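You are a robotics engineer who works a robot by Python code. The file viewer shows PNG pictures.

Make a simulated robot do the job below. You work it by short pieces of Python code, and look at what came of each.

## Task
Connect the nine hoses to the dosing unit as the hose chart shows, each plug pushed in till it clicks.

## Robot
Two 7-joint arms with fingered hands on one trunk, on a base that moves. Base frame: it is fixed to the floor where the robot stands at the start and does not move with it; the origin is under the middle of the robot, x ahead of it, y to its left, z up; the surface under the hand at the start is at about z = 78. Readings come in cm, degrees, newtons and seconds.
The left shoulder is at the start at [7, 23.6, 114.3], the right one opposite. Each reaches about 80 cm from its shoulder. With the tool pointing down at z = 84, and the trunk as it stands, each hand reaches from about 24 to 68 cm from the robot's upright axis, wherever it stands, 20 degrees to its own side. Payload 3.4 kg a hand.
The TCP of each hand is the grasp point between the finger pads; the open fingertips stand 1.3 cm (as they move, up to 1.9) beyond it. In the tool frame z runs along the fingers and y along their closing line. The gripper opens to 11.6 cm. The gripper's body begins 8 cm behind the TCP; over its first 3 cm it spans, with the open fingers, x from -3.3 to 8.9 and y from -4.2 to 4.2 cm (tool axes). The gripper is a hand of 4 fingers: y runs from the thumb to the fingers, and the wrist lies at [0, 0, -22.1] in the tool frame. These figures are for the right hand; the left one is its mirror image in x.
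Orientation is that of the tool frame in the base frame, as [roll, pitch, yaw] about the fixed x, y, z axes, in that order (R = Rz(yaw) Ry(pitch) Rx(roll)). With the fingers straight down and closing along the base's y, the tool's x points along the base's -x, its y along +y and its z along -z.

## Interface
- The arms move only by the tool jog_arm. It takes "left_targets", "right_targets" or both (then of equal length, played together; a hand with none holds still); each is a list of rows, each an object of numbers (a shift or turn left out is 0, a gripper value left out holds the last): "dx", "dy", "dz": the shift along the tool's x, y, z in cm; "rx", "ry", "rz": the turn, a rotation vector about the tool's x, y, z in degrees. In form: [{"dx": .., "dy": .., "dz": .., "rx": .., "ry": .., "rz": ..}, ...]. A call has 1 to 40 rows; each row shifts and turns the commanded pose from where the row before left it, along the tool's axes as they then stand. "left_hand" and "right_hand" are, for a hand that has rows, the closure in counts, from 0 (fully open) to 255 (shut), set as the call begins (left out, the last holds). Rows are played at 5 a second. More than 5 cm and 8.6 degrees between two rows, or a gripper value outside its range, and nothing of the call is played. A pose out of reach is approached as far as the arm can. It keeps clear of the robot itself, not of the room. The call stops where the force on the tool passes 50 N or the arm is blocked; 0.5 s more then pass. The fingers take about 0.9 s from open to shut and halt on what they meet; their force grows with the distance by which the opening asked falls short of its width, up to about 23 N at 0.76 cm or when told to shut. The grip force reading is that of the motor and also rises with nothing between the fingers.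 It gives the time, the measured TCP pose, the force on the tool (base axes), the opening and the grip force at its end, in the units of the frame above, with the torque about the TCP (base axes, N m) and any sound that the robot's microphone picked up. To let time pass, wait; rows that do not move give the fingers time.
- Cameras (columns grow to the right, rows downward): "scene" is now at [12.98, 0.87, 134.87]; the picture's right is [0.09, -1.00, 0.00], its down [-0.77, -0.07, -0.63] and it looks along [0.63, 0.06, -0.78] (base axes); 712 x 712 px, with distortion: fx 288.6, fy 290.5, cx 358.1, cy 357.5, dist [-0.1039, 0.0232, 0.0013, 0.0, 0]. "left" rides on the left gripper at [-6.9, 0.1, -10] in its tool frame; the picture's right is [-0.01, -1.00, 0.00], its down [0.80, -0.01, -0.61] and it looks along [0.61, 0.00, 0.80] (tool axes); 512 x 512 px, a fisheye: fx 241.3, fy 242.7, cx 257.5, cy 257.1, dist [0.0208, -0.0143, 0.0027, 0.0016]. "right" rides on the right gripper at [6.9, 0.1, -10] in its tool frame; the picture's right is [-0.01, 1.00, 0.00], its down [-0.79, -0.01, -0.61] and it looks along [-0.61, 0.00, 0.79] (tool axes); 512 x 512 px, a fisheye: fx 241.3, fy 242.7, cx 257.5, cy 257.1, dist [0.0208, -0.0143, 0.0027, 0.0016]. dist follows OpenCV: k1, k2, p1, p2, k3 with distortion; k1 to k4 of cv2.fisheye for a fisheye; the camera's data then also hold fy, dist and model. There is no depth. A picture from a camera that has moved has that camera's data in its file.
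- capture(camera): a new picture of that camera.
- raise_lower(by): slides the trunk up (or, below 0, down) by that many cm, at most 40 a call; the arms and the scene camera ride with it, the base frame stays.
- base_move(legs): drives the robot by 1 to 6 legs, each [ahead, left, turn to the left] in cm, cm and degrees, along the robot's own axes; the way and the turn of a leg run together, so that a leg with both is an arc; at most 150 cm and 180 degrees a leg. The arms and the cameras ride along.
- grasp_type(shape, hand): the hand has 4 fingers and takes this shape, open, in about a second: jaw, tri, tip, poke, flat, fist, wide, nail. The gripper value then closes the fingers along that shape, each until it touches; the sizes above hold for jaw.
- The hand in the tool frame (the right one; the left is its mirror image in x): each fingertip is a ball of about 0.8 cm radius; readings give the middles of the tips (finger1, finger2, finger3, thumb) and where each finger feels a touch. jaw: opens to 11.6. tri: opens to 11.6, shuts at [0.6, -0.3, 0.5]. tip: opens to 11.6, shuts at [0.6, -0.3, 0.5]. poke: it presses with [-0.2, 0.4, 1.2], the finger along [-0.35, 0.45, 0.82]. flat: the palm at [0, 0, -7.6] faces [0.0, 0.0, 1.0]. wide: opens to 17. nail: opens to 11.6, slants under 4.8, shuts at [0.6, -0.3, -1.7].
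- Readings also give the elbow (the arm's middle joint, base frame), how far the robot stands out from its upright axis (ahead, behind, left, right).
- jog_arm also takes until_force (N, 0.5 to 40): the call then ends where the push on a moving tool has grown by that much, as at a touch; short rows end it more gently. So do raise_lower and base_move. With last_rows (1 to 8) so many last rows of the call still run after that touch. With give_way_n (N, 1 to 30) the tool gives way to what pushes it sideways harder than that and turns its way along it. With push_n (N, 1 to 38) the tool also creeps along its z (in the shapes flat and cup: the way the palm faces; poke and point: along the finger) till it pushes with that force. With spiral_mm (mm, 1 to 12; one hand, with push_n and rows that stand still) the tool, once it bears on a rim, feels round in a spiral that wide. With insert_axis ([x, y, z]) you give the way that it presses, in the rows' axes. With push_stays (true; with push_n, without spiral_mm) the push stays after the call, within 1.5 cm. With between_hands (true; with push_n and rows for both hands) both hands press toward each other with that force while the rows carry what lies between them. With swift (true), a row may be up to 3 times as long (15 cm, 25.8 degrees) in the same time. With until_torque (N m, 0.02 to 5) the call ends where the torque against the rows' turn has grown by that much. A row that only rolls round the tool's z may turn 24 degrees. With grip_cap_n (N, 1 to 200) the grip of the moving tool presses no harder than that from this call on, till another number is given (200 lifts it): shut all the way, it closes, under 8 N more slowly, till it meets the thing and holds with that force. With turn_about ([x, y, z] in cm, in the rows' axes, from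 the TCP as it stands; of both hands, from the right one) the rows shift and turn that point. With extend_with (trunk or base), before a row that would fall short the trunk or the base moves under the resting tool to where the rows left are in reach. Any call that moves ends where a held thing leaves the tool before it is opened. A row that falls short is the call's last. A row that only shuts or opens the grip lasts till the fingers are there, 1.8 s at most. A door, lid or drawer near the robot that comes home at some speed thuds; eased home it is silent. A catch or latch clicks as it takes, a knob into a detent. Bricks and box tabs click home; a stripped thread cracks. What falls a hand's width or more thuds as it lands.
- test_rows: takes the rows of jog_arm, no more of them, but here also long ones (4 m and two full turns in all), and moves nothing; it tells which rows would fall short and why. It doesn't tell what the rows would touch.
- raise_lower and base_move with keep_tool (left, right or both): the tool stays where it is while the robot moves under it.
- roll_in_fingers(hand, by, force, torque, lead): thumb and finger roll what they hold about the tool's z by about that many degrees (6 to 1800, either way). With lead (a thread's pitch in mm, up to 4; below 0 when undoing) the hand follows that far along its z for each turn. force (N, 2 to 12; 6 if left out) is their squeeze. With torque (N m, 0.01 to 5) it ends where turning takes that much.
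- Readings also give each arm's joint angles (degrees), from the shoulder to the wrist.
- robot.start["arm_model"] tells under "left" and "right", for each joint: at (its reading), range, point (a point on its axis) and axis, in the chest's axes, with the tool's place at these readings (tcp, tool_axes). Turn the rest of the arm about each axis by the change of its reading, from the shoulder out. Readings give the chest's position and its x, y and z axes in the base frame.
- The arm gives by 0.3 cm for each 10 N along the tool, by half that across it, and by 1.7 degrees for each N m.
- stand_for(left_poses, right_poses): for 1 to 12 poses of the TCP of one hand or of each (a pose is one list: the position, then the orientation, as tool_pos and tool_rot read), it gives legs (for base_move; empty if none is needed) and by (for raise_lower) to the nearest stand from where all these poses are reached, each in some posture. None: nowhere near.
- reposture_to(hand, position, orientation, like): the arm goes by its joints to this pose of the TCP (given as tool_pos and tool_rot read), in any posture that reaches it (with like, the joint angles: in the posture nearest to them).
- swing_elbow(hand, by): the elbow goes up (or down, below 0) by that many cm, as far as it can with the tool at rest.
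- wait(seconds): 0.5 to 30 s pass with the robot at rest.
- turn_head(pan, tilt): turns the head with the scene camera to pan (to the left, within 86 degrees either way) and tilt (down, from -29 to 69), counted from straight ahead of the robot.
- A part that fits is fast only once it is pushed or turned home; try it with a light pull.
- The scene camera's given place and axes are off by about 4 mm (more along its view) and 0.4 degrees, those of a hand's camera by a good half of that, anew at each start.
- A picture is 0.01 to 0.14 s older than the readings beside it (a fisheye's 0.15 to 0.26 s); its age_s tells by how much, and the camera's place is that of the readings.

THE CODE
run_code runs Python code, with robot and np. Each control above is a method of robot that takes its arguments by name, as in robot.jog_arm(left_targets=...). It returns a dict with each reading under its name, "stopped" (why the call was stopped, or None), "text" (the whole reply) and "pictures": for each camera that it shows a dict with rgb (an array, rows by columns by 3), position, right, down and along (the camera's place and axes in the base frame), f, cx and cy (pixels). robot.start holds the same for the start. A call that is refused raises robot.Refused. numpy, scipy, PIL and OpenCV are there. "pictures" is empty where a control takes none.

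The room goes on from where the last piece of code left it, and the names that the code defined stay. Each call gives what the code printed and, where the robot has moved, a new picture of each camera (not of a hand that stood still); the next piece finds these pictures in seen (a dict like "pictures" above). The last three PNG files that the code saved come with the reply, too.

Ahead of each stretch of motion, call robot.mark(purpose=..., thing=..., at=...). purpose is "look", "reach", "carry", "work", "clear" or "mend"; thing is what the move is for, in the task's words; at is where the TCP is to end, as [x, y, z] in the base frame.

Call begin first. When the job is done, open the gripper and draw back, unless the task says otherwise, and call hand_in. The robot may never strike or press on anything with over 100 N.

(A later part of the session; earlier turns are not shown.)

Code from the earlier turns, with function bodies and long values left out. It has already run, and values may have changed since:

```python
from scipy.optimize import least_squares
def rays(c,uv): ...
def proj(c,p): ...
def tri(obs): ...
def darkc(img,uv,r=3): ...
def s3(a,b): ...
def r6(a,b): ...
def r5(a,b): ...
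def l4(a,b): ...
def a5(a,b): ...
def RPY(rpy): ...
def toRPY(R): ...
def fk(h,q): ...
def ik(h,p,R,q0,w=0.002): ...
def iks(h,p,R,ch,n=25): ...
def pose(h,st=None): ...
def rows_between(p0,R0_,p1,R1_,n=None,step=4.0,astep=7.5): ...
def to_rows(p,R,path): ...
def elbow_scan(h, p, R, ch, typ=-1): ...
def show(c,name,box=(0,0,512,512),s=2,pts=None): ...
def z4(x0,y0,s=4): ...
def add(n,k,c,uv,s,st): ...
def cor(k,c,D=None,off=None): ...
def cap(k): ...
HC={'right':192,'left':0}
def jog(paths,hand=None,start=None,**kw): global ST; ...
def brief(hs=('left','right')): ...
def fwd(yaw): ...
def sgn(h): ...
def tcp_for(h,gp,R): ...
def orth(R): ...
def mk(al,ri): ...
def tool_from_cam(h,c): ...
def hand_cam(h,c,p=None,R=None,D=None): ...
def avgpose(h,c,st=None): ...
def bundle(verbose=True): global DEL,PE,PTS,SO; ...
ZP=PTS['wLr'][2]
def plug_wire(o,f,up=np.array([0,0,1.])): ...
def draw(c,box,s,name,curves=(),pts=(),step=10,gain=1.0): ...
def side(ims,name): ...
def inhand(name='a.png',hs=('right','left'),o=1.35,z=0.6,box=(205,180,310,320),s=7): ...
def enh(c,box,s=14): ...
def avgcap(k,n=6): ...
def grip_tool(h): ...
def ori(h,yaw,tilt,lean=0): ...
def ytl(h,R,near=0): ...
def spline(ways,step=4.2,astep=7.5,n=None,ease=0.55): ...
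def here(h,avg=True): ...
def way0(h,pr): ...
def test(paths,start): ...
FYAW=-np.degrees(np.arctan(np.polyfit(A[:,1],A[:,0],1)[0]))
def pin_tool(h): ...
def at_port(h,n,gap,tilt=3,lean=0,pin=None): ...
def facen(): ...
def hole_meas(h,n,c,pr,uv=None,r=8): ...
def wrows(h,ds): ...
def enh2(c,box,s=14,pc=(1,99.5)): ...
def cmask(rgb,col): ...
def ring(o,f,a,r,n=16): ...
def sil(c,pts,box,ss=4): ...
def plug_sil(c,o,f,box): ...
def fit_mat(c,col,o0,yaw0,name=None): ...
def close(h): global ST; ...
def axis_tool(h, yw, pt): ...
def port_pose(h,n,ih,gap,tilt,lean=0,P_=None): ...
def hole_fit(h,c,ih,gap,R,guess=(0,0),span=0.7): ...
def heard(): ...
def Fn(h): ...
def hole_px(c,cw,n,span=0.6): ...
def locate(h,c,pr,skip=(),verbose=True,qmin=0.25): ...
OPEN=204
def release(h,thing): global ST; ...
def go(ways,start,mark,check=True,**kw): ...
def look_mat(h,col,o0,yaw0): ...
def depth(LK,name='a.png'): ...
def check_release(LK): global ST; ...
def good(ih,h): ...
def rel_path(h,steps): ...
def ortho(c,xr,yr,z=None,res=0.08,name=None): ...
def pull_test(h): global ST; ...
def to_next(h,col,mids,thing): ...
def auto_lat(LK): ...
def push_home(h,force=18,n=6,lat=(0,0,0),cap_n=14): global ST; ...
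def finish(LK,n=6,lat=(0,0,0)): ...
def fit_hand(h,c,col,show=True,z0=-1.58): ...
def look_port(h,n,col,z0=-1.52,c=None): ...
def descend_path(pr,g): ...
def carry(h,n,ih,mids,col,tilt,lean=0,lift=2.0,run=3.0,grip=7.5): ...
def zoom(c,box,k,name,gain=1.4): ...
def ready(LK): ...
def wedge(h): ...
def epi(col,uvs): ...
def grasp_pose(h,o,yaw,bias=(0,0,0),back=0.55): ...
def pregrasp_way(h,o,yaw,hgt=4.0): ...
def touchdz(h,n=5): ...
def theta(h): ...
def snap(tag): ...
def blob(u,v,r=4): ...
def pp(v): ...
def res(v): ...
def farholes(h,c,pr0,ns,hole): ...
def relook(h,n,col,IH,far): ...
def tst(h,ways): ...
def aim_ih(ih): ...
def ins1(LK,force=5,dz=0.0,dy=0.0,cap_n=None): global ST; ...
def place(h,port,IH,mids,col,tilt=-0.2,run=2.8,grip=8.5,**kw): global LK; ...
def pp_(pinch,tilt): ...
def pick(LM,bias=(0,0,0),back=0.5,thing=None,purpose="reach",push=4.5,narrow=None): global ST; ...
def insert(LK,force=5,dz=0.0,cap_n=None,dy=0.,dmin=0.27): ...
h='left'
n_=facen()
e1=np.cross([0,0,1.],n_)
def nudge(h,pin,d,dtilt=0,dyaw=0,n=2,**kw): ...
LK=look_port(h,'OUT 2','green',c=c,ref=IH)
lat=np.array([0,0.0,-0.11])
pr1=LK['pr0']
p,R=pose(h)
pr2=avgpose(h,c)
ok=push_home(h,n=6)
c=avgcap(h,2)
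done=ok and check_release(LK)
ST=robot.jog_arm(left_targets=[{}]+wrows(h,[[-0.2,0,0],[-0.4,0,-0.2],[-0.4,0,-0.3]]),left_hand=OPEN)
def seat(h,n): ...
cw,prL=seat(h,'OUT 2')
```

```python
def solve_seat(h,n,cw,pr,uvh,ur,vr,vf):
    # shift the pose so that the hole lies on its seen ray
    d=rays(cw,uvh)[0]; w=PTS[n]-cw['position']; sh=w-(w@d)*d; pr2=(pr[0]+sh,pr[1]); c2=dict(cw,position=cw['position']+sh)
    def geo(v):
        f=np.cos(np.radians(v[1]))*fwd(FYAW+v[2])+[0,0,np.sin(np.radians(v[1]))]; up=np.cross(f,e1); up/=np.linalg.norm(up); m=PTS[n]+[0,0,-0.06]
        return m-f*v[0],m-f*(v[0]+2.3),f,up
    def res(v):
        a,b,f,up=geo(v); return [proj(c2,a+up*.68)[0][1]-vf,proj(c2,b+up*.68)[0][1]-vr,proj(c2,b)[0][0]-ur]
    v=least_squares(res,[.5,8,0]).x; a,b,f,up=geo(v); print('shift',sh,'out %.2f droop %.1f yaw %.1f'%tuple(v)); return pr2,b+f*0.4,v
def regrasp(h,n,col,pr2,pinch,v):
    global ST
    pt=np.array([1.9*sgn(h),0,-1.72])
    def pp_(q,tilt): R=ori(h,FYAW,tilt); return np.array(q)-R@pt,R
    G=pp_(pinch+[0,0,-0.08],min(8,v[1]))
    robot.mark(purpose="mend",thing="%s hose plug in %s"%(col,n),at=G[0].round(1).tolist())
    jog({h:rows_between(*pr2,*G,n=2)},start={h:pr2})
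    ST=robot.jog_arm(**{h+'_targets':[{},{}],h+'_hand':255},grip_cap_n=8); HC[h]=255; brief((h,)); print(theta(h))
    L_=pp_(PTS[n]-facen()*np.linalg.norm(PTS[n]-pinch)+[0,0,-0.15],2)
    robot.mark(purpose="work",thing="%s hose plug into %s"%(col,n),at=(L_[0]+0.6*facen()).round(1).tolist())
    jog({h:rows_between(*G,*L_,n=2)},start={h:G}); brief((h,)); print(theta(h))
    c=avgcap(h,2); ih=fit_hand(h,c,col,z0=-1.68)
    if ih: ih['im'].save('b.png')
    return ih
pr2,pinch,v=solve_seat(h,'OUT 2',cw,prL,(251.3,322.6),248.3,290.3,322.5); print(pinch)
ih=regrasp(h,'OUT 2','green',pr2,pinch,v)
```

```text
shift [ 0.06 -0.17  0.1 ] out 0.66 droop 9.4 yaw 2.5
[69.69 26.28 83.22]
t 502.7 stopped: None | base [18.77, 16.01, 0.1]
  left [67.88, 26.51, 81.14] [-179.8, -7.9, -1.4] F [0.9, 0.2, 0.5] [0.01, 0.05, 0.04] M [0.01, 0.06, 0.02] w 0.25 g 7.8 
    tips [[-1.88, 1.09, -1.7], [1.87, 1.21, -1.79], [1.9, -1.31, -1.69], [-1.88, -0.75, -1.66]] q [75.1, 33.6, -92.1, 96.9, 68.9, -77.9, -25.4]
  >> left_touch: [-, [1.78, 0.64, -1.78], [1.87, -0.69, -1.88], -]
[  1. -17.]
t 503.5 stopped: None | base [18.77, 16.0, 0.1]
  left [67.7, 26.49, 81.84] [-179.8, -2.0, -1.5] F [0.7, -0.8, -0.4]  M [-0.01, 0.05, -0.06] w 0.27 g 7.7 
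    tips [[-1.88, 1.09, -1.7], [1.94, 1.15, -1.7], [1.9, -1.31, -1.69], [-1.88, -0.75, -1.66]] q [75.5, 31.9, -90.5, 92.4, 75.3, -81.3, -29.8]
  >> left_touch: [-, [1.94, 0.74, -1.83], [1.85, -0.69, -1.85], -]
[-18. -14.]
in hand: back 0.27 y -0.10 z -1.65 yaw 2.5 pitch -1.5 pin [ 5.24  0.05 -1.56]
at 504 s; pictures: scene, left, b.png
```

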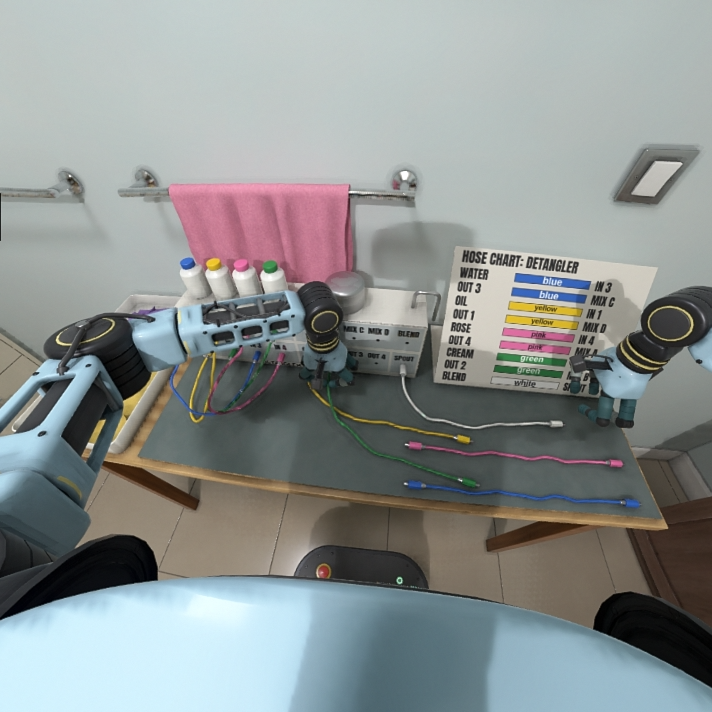

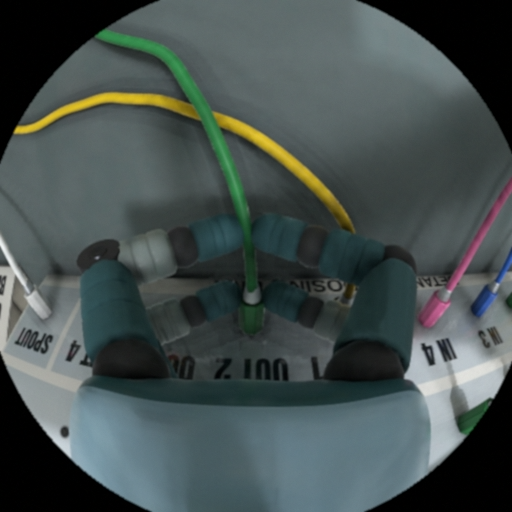

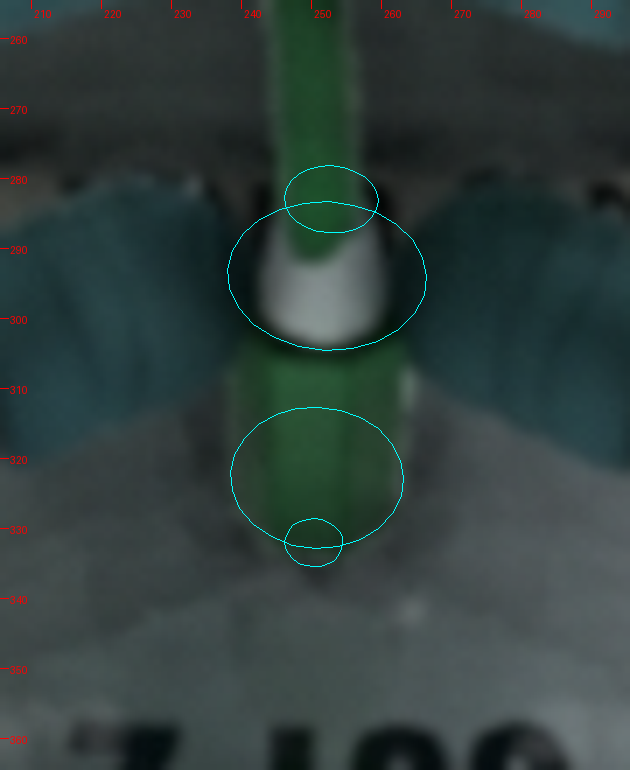

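```python
ok=push_home(h,n=7,lat=(0,0,-0.05)); print(theta(h))
c=avgcap(h,2); draw(hand_cam(h,c),(226,260,276,345),11,'a.png',gain=2.2)
done=ok and check_release(LK); print(done)
```

```text
t 505.4 stopped: None | base [18.76, 16.01, 0.1]
  left [68.5, 26.47, 81.66] [-179.9, -2.3, -1.4] F [-14.4, -0.9, -0.2]  M [0.04, -0.22, -0.01] w 0.24 g 14.1 
    tips [[-1.84, 0.92, -1.72], [2.0, 1.22, -1.85], [1.86, -1.21, -1.87], [-1.88, -0.75, -1.66]] q [75.4, 30.6, -90.3, 89.2, 75.4, -81.1, -31.6]
  >> left_touch: [-, [1.92, 0.74, -1.76], [1.91, -0.73, -1.81], -]
  >> heard: snap
[11.  7.]
pull 0.96 force 2.9 [] [68.28, 26.56, 81.8] [2.89, -1.78, -0.44]
True
at 507 s; pictures: scene, left, a.png
```

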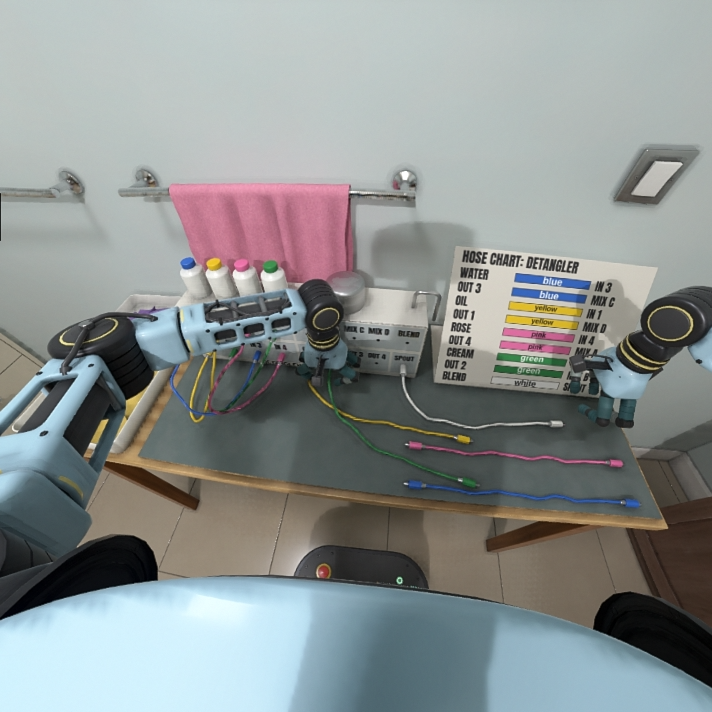

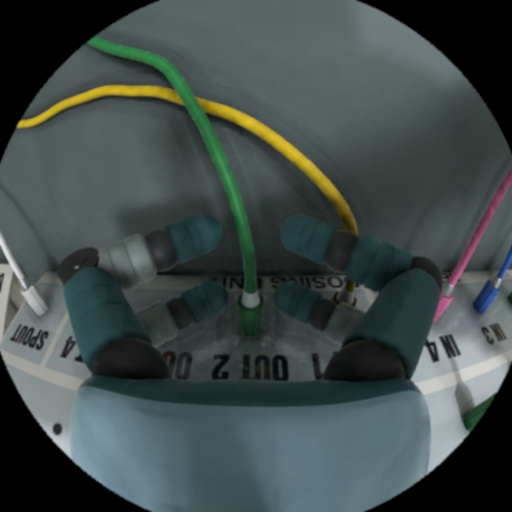

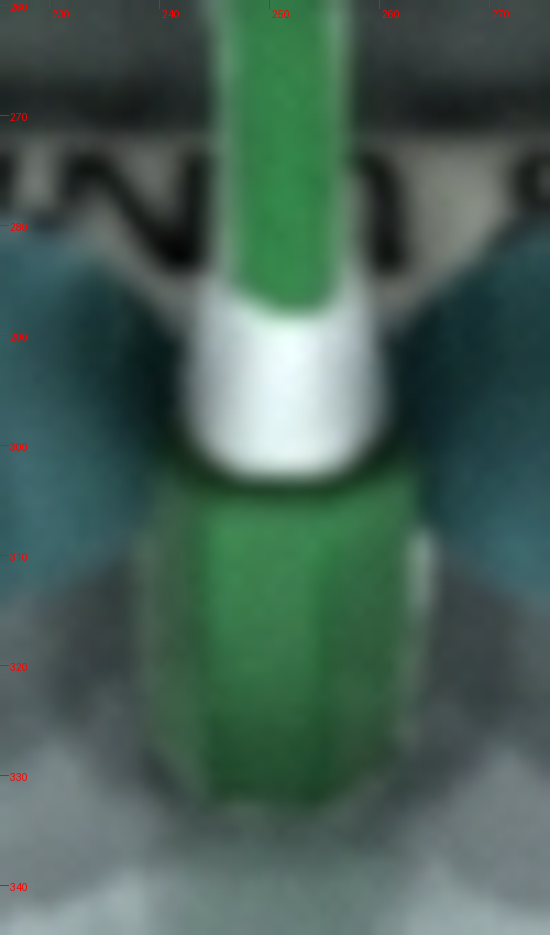

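```python
s=cor('scene',avgcap('scene',5)); ortho(s,(42,74),(-14,36),res=0.04,name='a.png')
```

```text
at 507 s; pictures: a.png
```

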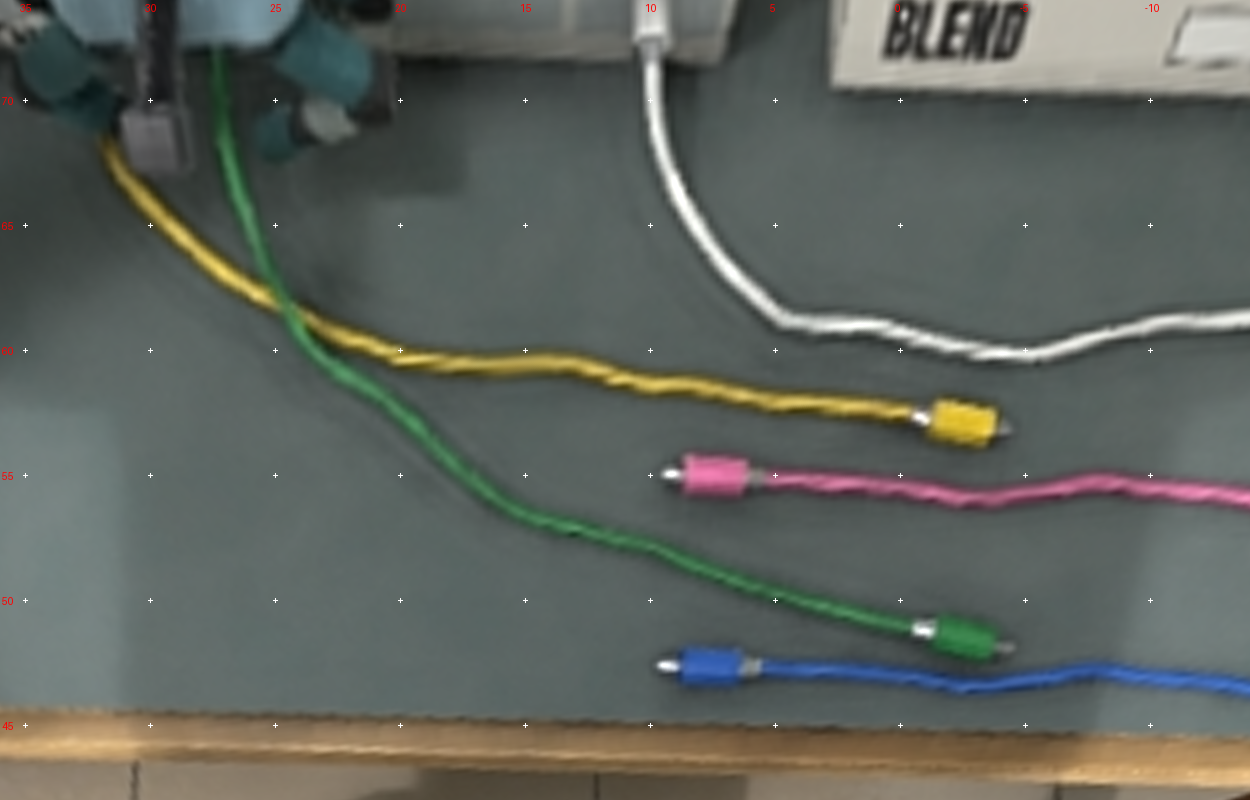

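```python
start={h:here(h)}; l0=way0(h,start[h]); oB=PTS['bRl']-1.2*fwd(88.6); end=pregrasp_way(h,oB,88.6,hgt=3.2)
go({h:[l0,[l0[0]-1.5,l0[1],l0[2]+2.2]+l0[3:],[60,22.5,86,20,0,0],[50,10.5,85,74,-1,0],end]},start,dict(purpose="reach",thing="second blue hose plug",at=[float(a) for a in np.round(end[:3],1)]))
LM=look_mat(h,'blue',oB,88.6)
```

```text
t 512.1 stopped: None | base [18.77, 16.0, 0.1]
  left [47.24, 4.78, 81.67] [180.0, 1.6, 88.5] F [0.0, -0.2, 0.0]  M [0.01, 0.01, -0.03] w 2.34 g 0.1 
    tips [[-1.87, 1.9, -1.81], [1.9, 2.01, -1.88], [1.89, -1.92, -1.69], [-1.88, -2.03, -1.72]] q [65.2, -1.7, -91.8, 100.1, 64.9, -91.6, 99.9]
plug [47.19  6.09 80.09] 88.5 score -2.58 vs expected [-0.12 -0.31]
at 512 s; pictures: scene, left, a.png
```

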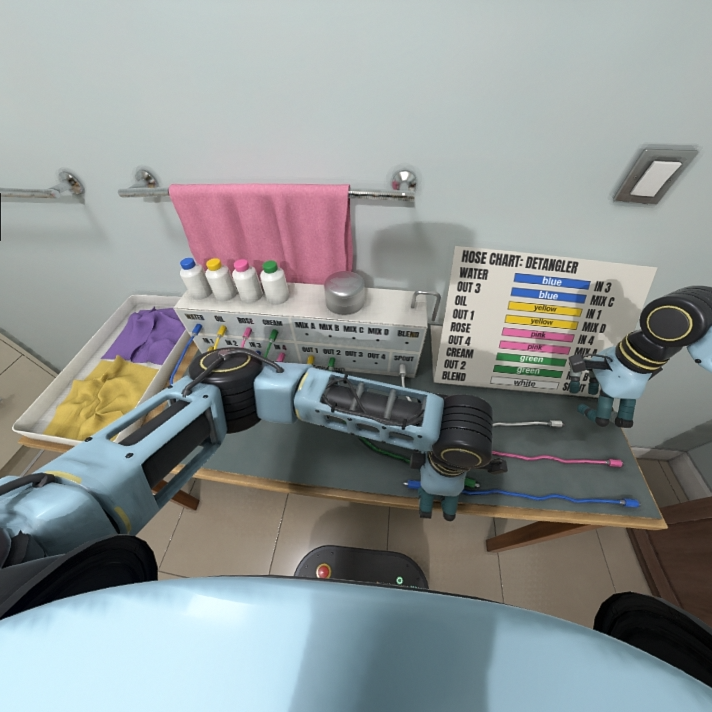

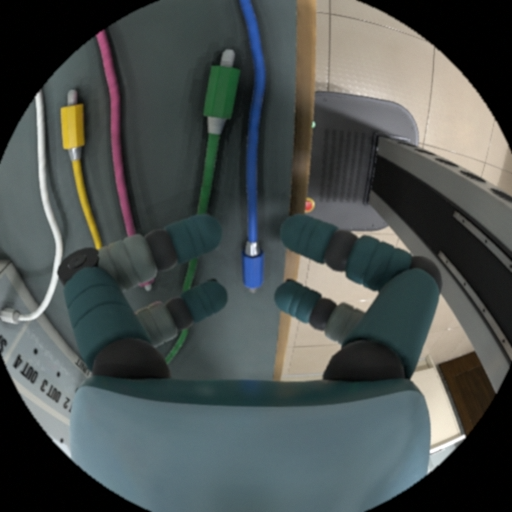

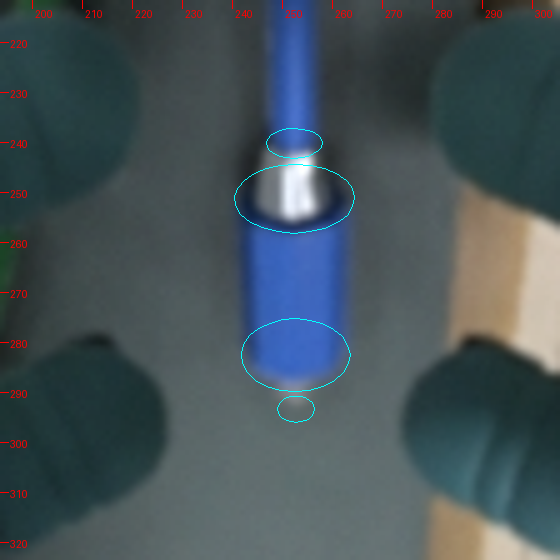

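```python
done=False
IH=pick(LM,(0,0,0),back=0.5,thing="second blue hose plug",narrow=214)
if good(IH,'left') and IH['zb']<80.3:
    done=place('left','OUT 3',IH,[[47.4,12.5,82.5,82,-1,0],[50.5,19.7,83.2,48,-0.5,0],[57.5,21.7,83.2,12,-0.3,0]],'blue',tilt=0.3)
print(done)
```

```text
t 514.8 stopped: stopped in row 9 (left hand): the force on the tool changed by as much as was asked; the commanded pose now lies on the row's line, as far along as the tool got | base [18.77, 16.0, 0.1]
  left [47.15, 4.84, 78.44] [180.0, 1.6, 88.5] F [-0.2, 0.5, 1.2]  M [0.02, -0.03, 0.0] w 1.9 g 0.1 
    tips [[-1.87, 1.69, -1.84], [1.95, 1.78, -1.69], [1.83, -1.76, -1.71], [-1.88, -1.72, -1.85]] q [62.4, -1.8, -94.8, 97.2, 61.7, -88.2, 98.7]
  >> stopped in row 9 (left hand): the force on the tool changed by as much as was asked; the commanded pose now lies on the row's line, as far along as the tool got
t 516.4 stopped: None | base [18.77, 16.01, 0.1]
  left [47.15, 4.82, 78.4] [180.0, 1.7, 88.4] F [-1.0, -0.3, 4.1] [-0.43, 0.1, 3.3] M [0.01, 0.02, -0.02] w 0.03 g 3.8 
    tips [[-1.91, 0.86, -1.74], [1.91, 1.32, -1.8], [1.87, -1.26, -1.79], [-1.95, -0.57, -1.56]] q [62.3, -1.8, -94.9, 97.1, 61.6, -88.1, 98.6]
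  >> left_touch: [-, [1.85, 0.82, -1.54], [1.95, -0.64, -1.56], [-1.48, -0.13, -0.92]]
t 517.0 stopped: None | base [18.77, 16.01, 0.1]
  left [47.15, 4.83, 78.39] [180.0, 1.6, 88.5] F [-0.8, -0.4, 4.2] [-0.69, 0.12, 4.42] M [0.03, 0.01, -0.02] w 0.0 g 5.6 
    tips [[-1.91, 0.86, -1.74], [1.91, 1.32, -1.8], [1.85, -1.18, -1.79], [-1.95, -0.57, -1.56]] q [62.3, -1.8, -94.9, 97.1, 61.7, -88.2, 98.6]
  >> left_touch: [-, [1.86, 0.78, -1.55], [1.91, -0.65, -1.61], [-1.63, -0.11, -1.15]]
in hand: back 0.56 y -0.04 z -1.59 yaw -2.2 pitch 2.7 pin [ 4.96 -0.15 -1.73]
ball height 80.10
t 522.6 stopped: None | base [18.77, 16.01, 0.1]
  left [65.94, 21.56, 81.97] [180.0, -0.2, -3.5] F [-0.5, 0.3, -0.9]  M [-0.01, 0.03, 0.02] w 0.0 g 8.1 
    tips [[-1.91, 0.86, -1.74], [1.91, 1.32, -1.8], [1.85, -1.18, -1.79], [-1.86, -0.54, -1.64]] q [77.5, 24.0, -92.7, 90.0, 78.2, -82.2, -26.5]
  >> left_touch: [-, [1.79, 0.74, -1.66], [1.91, -0.65, -1.62], -]
in hand: back 0.56 y 0.05 z -1.46 yaw -4.3 pitch 0.5 pin [ 4.95 -0.18 -1.48]
landmarks [('MIX A', 0.51, 0.1), ('OUT 4', 0.49, 0.1)] shift [-0.03 -0.26 -0.    0.09  0.01 -0.04]
gap 1.20 offset (left,up) by map [0.1  0.18] seen [0.09 0.18] q 5.0 plug heading 2.2 pitch 0.6
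sunk by 0.13 theta [14. 18.]
t 525.2 stopped: stopped in row 10 (left hand): the force on the tool changed by as much as was asked; the commanded pose now lies on the row's line, as far along as the tool got | base [18.77, 16.0, 0.1]
  left [67.58, 21.61, 82.13] [-179.9, -0.4, -3.5] F [-0.9, 0.2, -0.5]  M [0.02, -0.03, -0.01] w 0.0 g 8.6 
    tips [[-1.91, 0.86, -1.74], [1.94, 1.14, -1.84], [1.93, -1.12, -1.82], [-1.86, -0.54, -1.64]] q [78.7, 22.4, -93.3, 85.5, 79.6, -81.5, -29.3]
  >> left_touch: [-, [1.83, 0.7, -1.6], [1.85, -0.59, -1.57], -]
  >> stopped in row 10 (left hand): the force on the tool changed by as much as was asked; the commanded pose now lies on the row's line, as far along as the tool got
in hand: back 0.60 y 0.03 z -1.42 yaw -5.4 pitch 0.4 pin [ 4.91 -0.25 -1.44]
depth 0.44 (by travel 0.45) pin off axis [ 0.    0.06 -0.02] landmarks 2
t 527.3 stopped: None | base [18.76, 16.01, 0.1]
  left [68.48, 21.54, 82.32] [-179.9, -0.5, -3.6] F [-11.0, -0.6, 1.5]  M [-0.01, -0.19, 0.0] w 0.0 g 5.2 
    tips [[-1.91, 0.86, -1.74], [1.91, 1.15, -1.88], [2.01, -1.03, -1.95], [-1.86, -0.54, -1.64]] q [78.7, 21.4, -93.0, 82.6, 79.9, -81.5, -31.3]
  >> left_touch: [-, [1.96, 0.71, -1.52], [1.86, -0.46, -1.51], -]
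  >> heard: snap
in hand: back 1.05 y 0.02 z -1.43 yaw -5.3 pitch 1.5 pin [ 4.46 -0.22 -1.5 ]
depth 0.76 (by travel 1.26) pin off axis [0.   0.12 0.17] landmarks 2
pull 0.8 force 2.0 [] [68.25, 21.63, 82.39] [1.98, -1.2, 1.81]
True
at 529 s; pictures: scene, left, c.png, a.png, b.png
```

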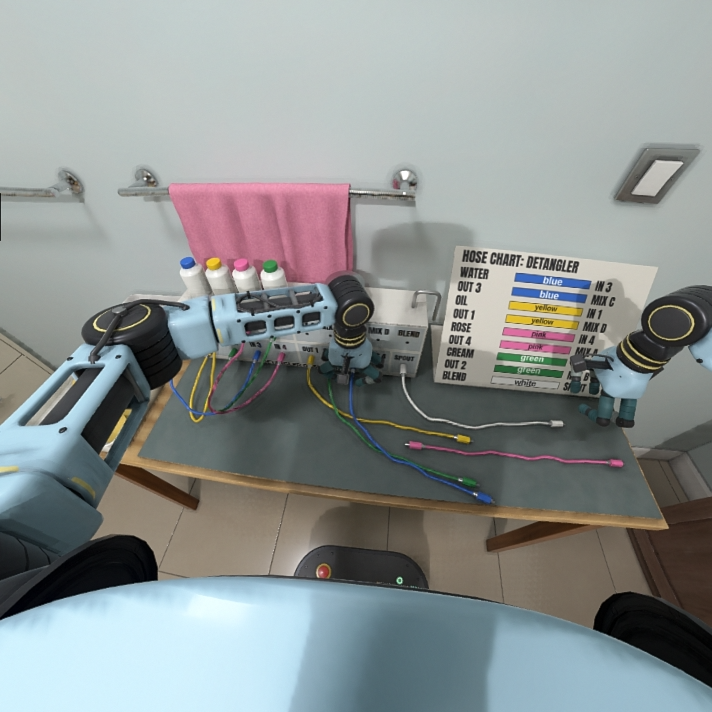

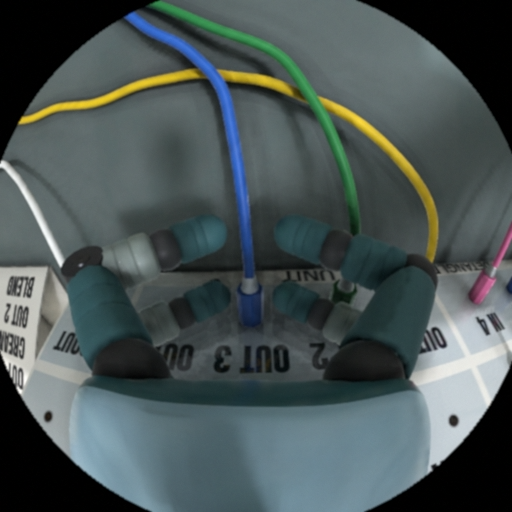

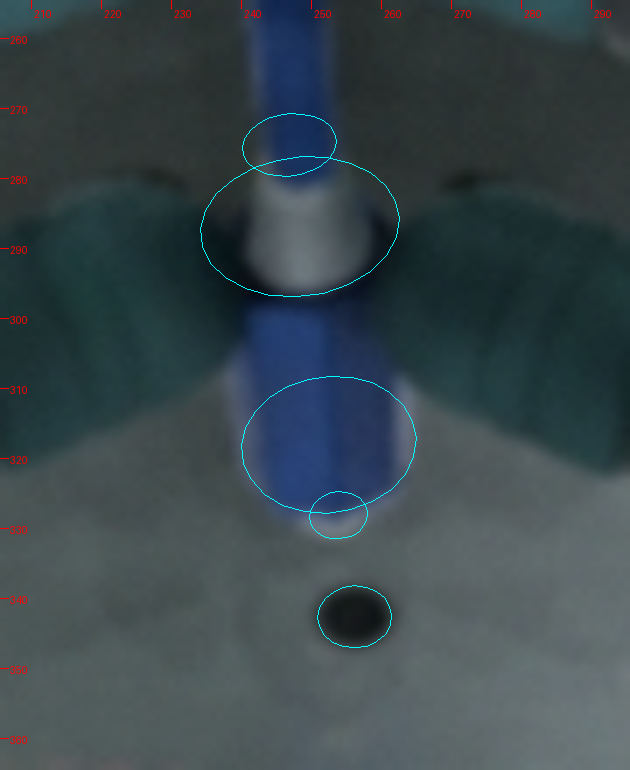

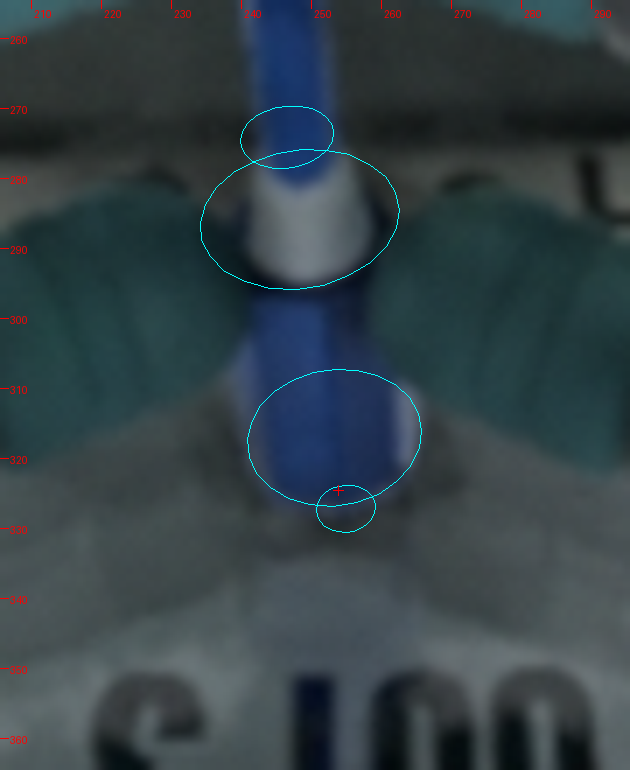

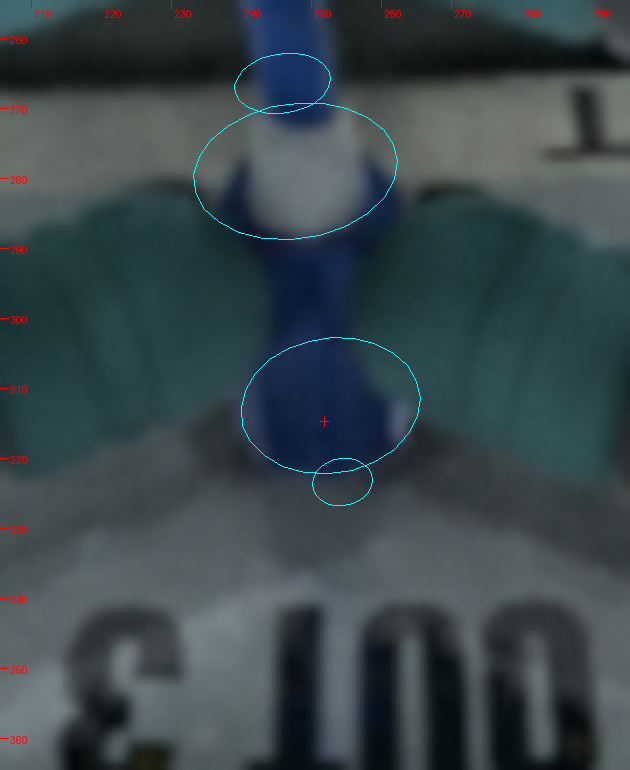

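```python
c=avgcap(h,4); pr0=avgpose(h,c); prL,ob=locate(h,c,pr0); cw=hand_cam(h,c,*prL)
W=[]
for k in ['OUT 3','OUT 2','IN 4']: W+=plug_wire(PTS[k]-2.3*facen(),facen())[:2]
draw(cw,(220,255,370,345),7,'b.png',W,[PTS['OUT 3']],gain=2.0)
s=cor('scene',avgcap('scene',5)); ortho(s,(42,74),(-14,36),res=0.04,name='a.png')
```

```text
landmarks [('MIX A', 0.54, 0.0), ('BLEND', 0.52, 0.0)] shift [-0.07 -0.19 -0.    0.05 -0.01 -0.03]
at 529 s; pictures: b.png, a.png
```

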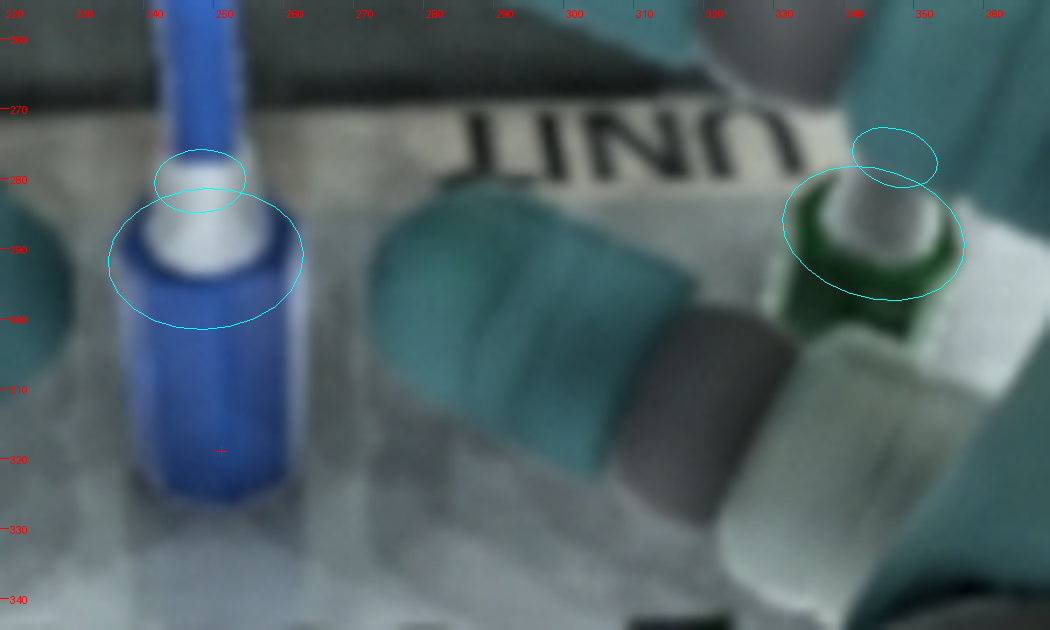

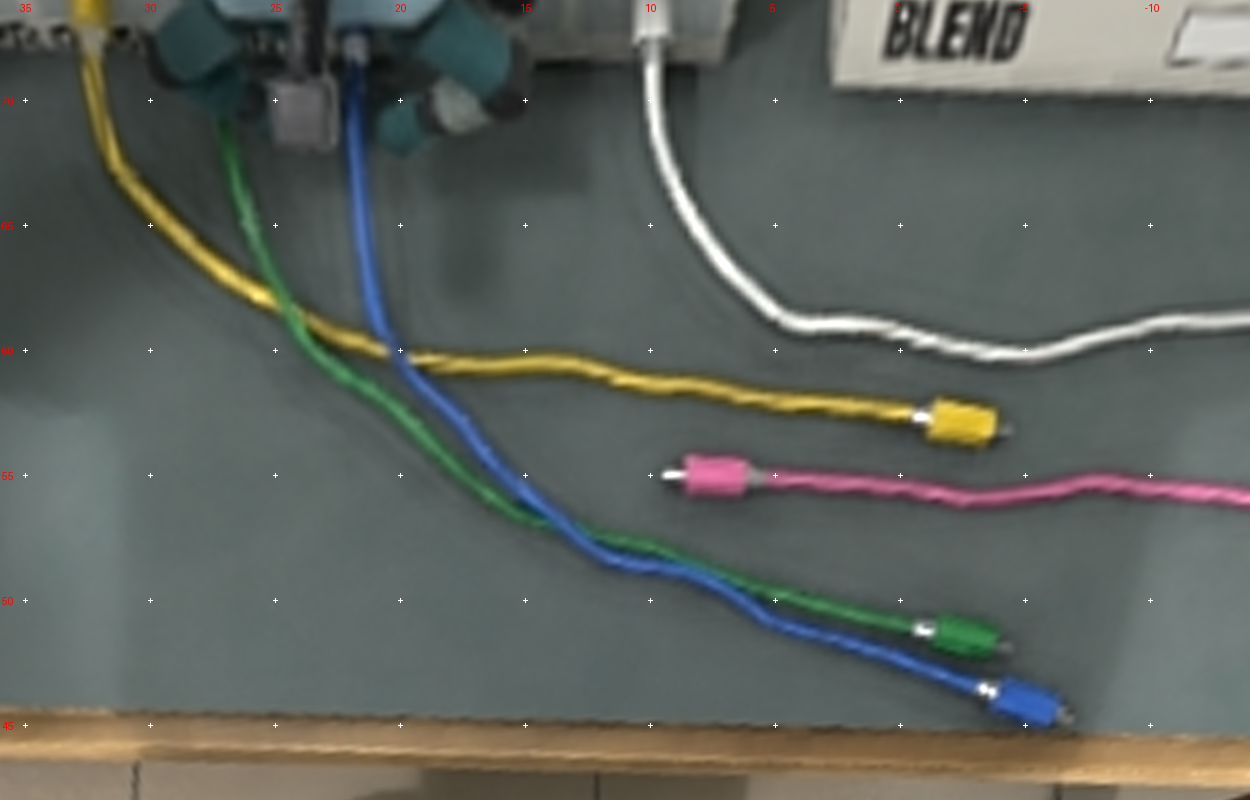

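```python
start={h:here(h)}; l0=way0(h,start[h]); oP=np.array([54.95,6.1,ZP]); end=pregrasp_way(h,oP,88.6,hgt=3.2)
go({h:[l0,[l0[0]-1.5,l0[1],l0[2]+2.2]+l0[3:],[61,18,86,22,0,0],[56,9,85,74,-1,0],end]},start,dict(purpose="reach",thing="second pink hose plug",at=[float(a) for a in np.round(end[:3],1)]))
LM=look_mat(h,'pink',oP,88.6)
```

```text
t 533.8 stopped: None | base [18.77, 16.01, 0.1]
  left [54.74, 4.65, 81.54] [179.9, 1.2, 88.1] F [-0.6, 0.5, 0.4]  M [-0.03, 0.0, -0.01] w 2.32 g 0.1 
    tips [[-1.93, 1.96, -1.69], [1.82, 2.05, -1.72], [1.89, -2.09, -1.71], [-1.9, -2.05, -1.62]] q [70.7, -2.6, -91.6, 86.2, 70.7, -86.8, 87.6]
plug [54.85  5.79 80.09] 87.3 score -2.89 vs expected [-0.1  -0.31]
at 534 s; pictures: scene, left, a.png
```

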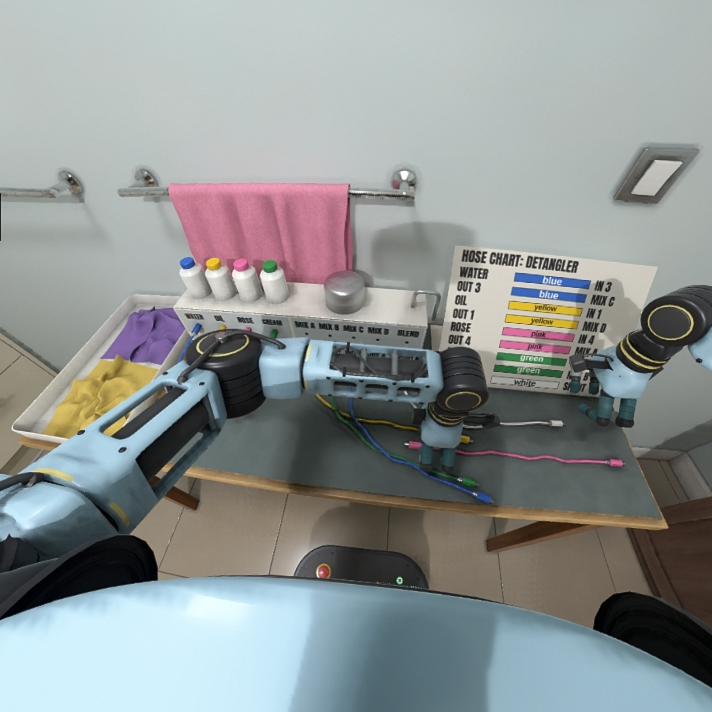

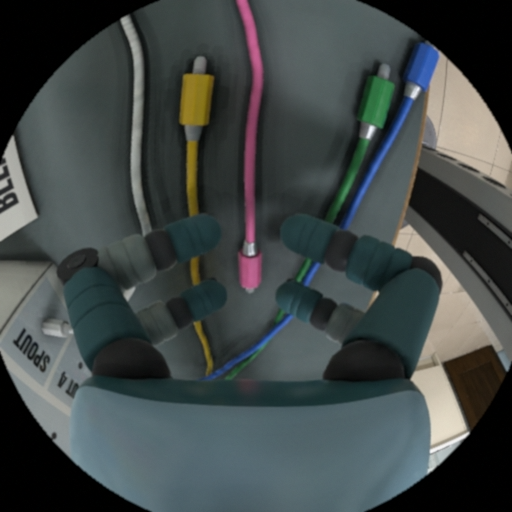

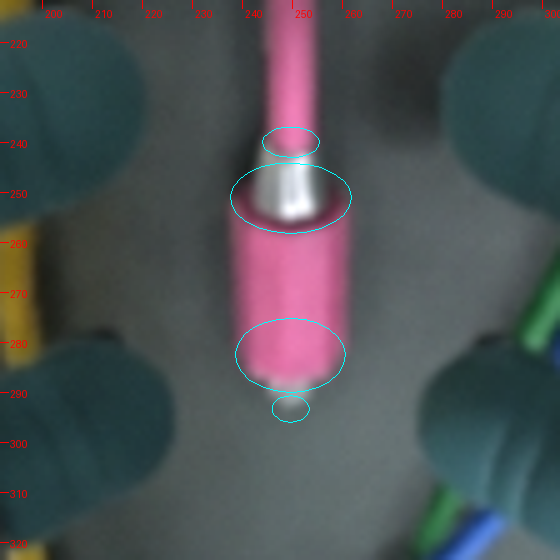

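```python
def finish(LK,n=6,lat=(0,0,0)):
    ok=push_home(LK['h'],n=n,lat=lat,cap_n=17); print(theta(LK['h']))
    try: d=depth(LK,'b.png')
    except TypeError: pass
    if not ok: print('NO SNAP'); return False
    return check_release(LK)
done=False
IH=pick(LM,(0,0,0),back=0.5,thing="second pink hose plug")
if good(IH,'left') and IH['zb']<80.3:
    done=place('left','MIX A',IH,[[54.8,15,84.5,83,-1,0],[56,26,89.5,52,-0.5,0],[59.8,31,90.6,15,-0.3,0]],'pink',tilt=0.0)
print(done)
```

```text
t 536.4 stopped: stopped in row 9 (left hand): the force on the tool changed by as much as was asked; the commanded pose now lies on the row's line, as far along as the tool got | base [18.77, 16.0, 0.1]
  left [54.92, 4.49, 78.43] [180.0, 1.4, 87.8] F [-0.3, 0.0, 0.9]  M [-0.02, 0.01, -0.01] w 2.32 g 0.1 
    tips [[-1.93, 1.96, -1.69], [1.87, 1.95, -1.85], [1.89, -2.09, -1.71], [-1.9, -2.05, -1.62]] q [67.9, -3.1, -93.7, 83.0, 68.2, -83.5, 85.5]
  >> stopped in row 9 (left hand): the force on the tool changed by as much as was asked; the commanded pose now lies on the row's line, as far along as the tool got
t 538.4 stopped: None | base [18.77, 16.01, 0.1]
  left [54.97, 4.46, 78.47] [180.0, 1.6, 87.8] F [0.2, 0.4, 3.5] [-0.25, 0.08, 3.71] M [0.02, -0.02, 0.04] w 0.02 g 4.9 
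    tips [[-1.95, 0.76, -1.57], [1.85, 1.22, -1.8], [1.92, -1.3, -1.85], [-1.91, -0.59, -1.67]] q [67.8, -3.1, -93.7, 82.9, 68.1, -83.4, 85.5]
  >> left_touch: [[-1.58, 0.32, -1.23], [1.81, 0.7, -1.7], [1.88, -0.71, -1.76], [-1.54, -0.14, -1.22]]
in hand: back 0.48 y -0.06 z -1.59 yaw -2.0 pitch 3.2 pin [ 5.03 -0.17 -1.76]
ball height 80.16
t 544.3 stopped: None | base [18.77, 16.01, 0.1]
  left [66.29, 31.46, 89.6] [179.9, 0.2, -3.6] F [0.1, 0.2, -0.1]  M [0.03, 0.01, 0.04] w 0.02 g 9.1 
    tips [[-1.95, 0.76, -1.57], [1.85, 1.22, -1.8], [1.86, -1.22, -1.83], [-1.91, -0.59, -1.67]] q [80.4, 42.6, -83.7, 101.5, 83.1, -91.0, -35.1]
  >> left_touch: [-, [1.88, 0.66, -1.73], [1.95, -0.62, -1.69], -]
in hand: back 0.48 y -0.02 z -1.48 yaw -2.8 pitch 2.7 pin [ 5.03 -0.17 -1.63]
landmarks [('MIX A', 0.44, 0.1), ('MIX B', 0.44, 0.1), ('MIX D', 0.39, 0.2), ('BLEND', 0.31, 0.3)] shift [-0.32 -0.07  0.01  0.06 -0.01 -0.02]
gap 1.38 offset (left,up) by map [0.15 0.16] seen [0.15 0.17] q 5.2 plug heading 0.6 pitch 2.6
sunk by 0.11 theta [ 7. 13.]
t 546.6 stopped: stopped in row 9 (left hand): the force on the tool changed by as much as was asked; the commanded pose now lies on the row's line, as far along as the tool got | base [18.77, 16.01, 0.1]
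  left [67.97, 31.58, 89.8] [179.9, -0.1, -3.7] F [-0.1, -0.5, -0.4]  M [0.01, -0.01, 0.03] w 0.02 g 8.5 
    tips [[-1.95, 0.76, -1.57], [1.85, 1.22, -1.8], [1.86, -1.22, -1.83], [-1.91, -0.59, -1.67]] q [80.7, 40.7, -83.4, 97.1, 82.9, -91.1, -37.7]
  >> left_touch: [-, [1.8, 0.71, -1.57], [1.9, -0.54, -1.7], -]
  >> stopped in row 9 (left hand): the force on the tool changed by as much as was asked; the commanded pose now lies on the row's line, as far along as the tool got
in hand: back 0.50 y -0.03 z -1.45 yaw -3.8 pitch 2.7 pin [ 5.01 -0.23 -1.59]
depth 0.44 (by travel 0.26) pin off axis [0.   0.05 0.  ] landmarks 2
t 548.4 stopped: None | base [18.76, 16.01, 0.1]
  left [68.49, 31.67, 90.06] [179.9, -0.2, -3.8] F [-15.1, 0.0, 0.6]  M [0.03, -0.23, -0.03] w 0.02 g 17.3 
    tips [[-1.97, 0.7, -1.66], [1.85, 1.22, -1.8], [1.86, -1.1, -1.83], [-1.91, -0.59, -1.67]] q [80.8, 39.2, -83.2, 93.9, 82.9, -91.2, -39.6]
  >> left_touch: [-, [1.84, 0.73, -1.62], [1.91, -0.65, -1.66], -]
  >> heard: snap
[20. 21.]
in hand: back 0.61 y -0.02 z -1.45 yaw -2.5 pitch 2.1 pin [ 4.9  -0.15 -1.57]
depth 1.00 (by travel 0.97) pin off axis [0.   0.12 0.08] landmarks 2
pull 0.99 force 3.3 [] [68.46, 31.69, 89.85] [3.25, -1.44, 2.15]
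True
at 550 s; pictures: scene, left, c.png, a.png, b.png
```

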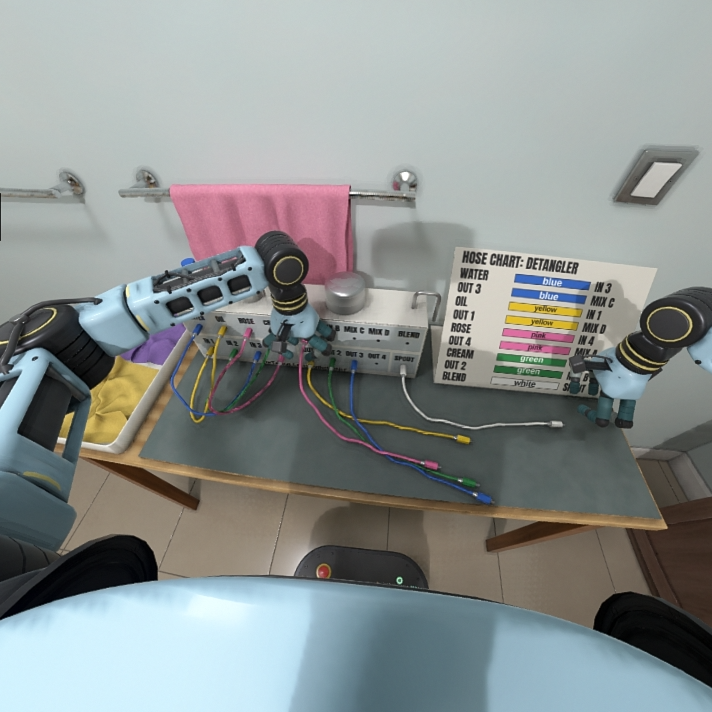

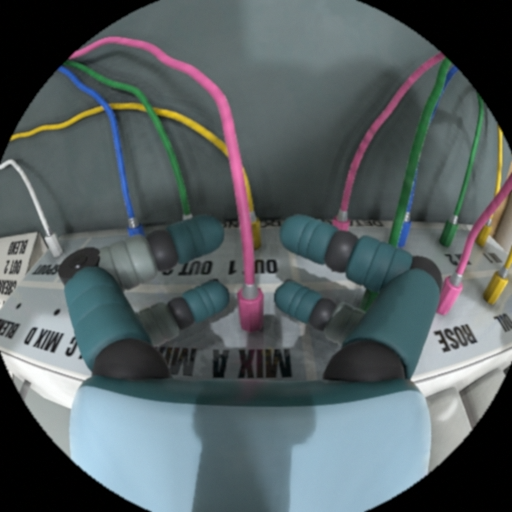

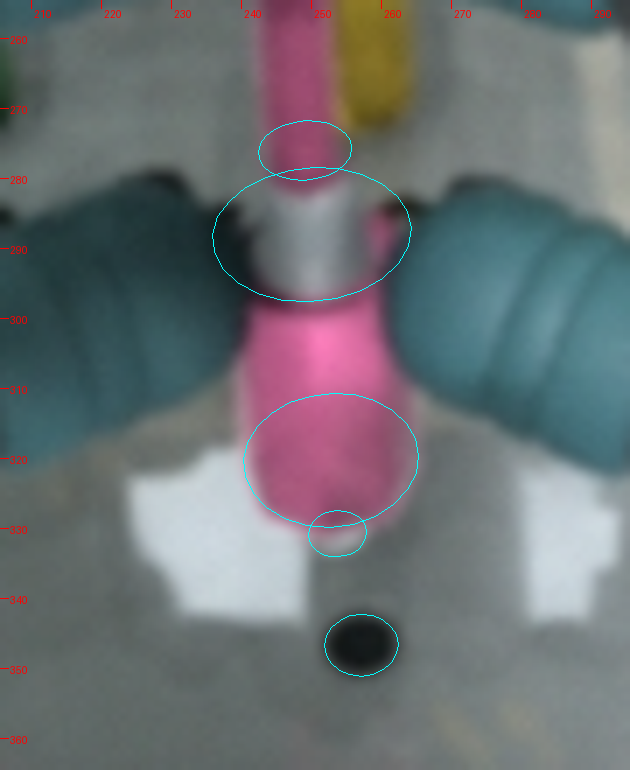

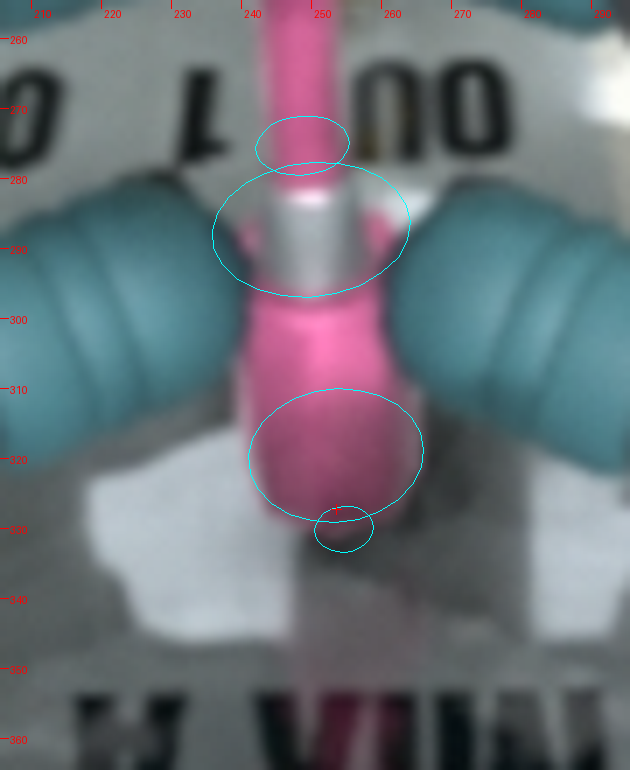

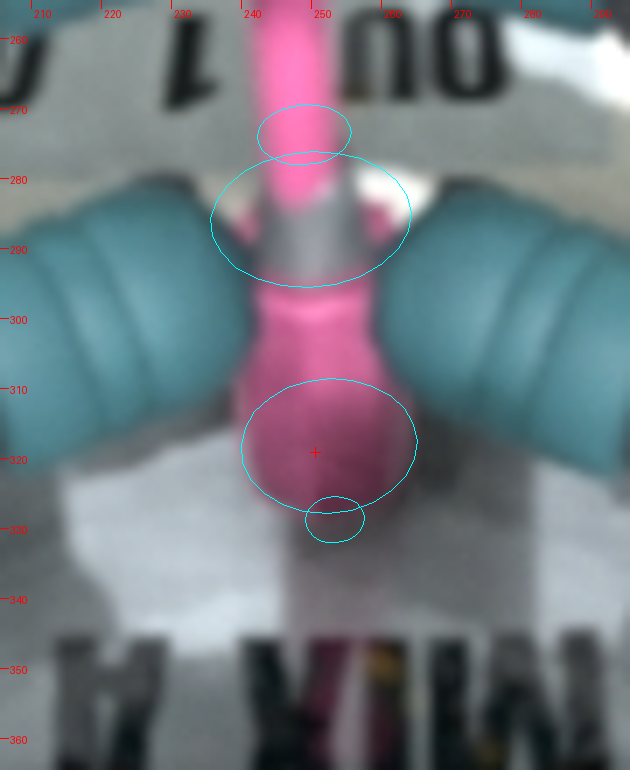

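```python
s=cor('scene',avgcap('scene',8)); ortho(s,(42,62),(-10,22),res=0.025,name='a.png')
```

```text
at 550 s; pictures: a.png
```

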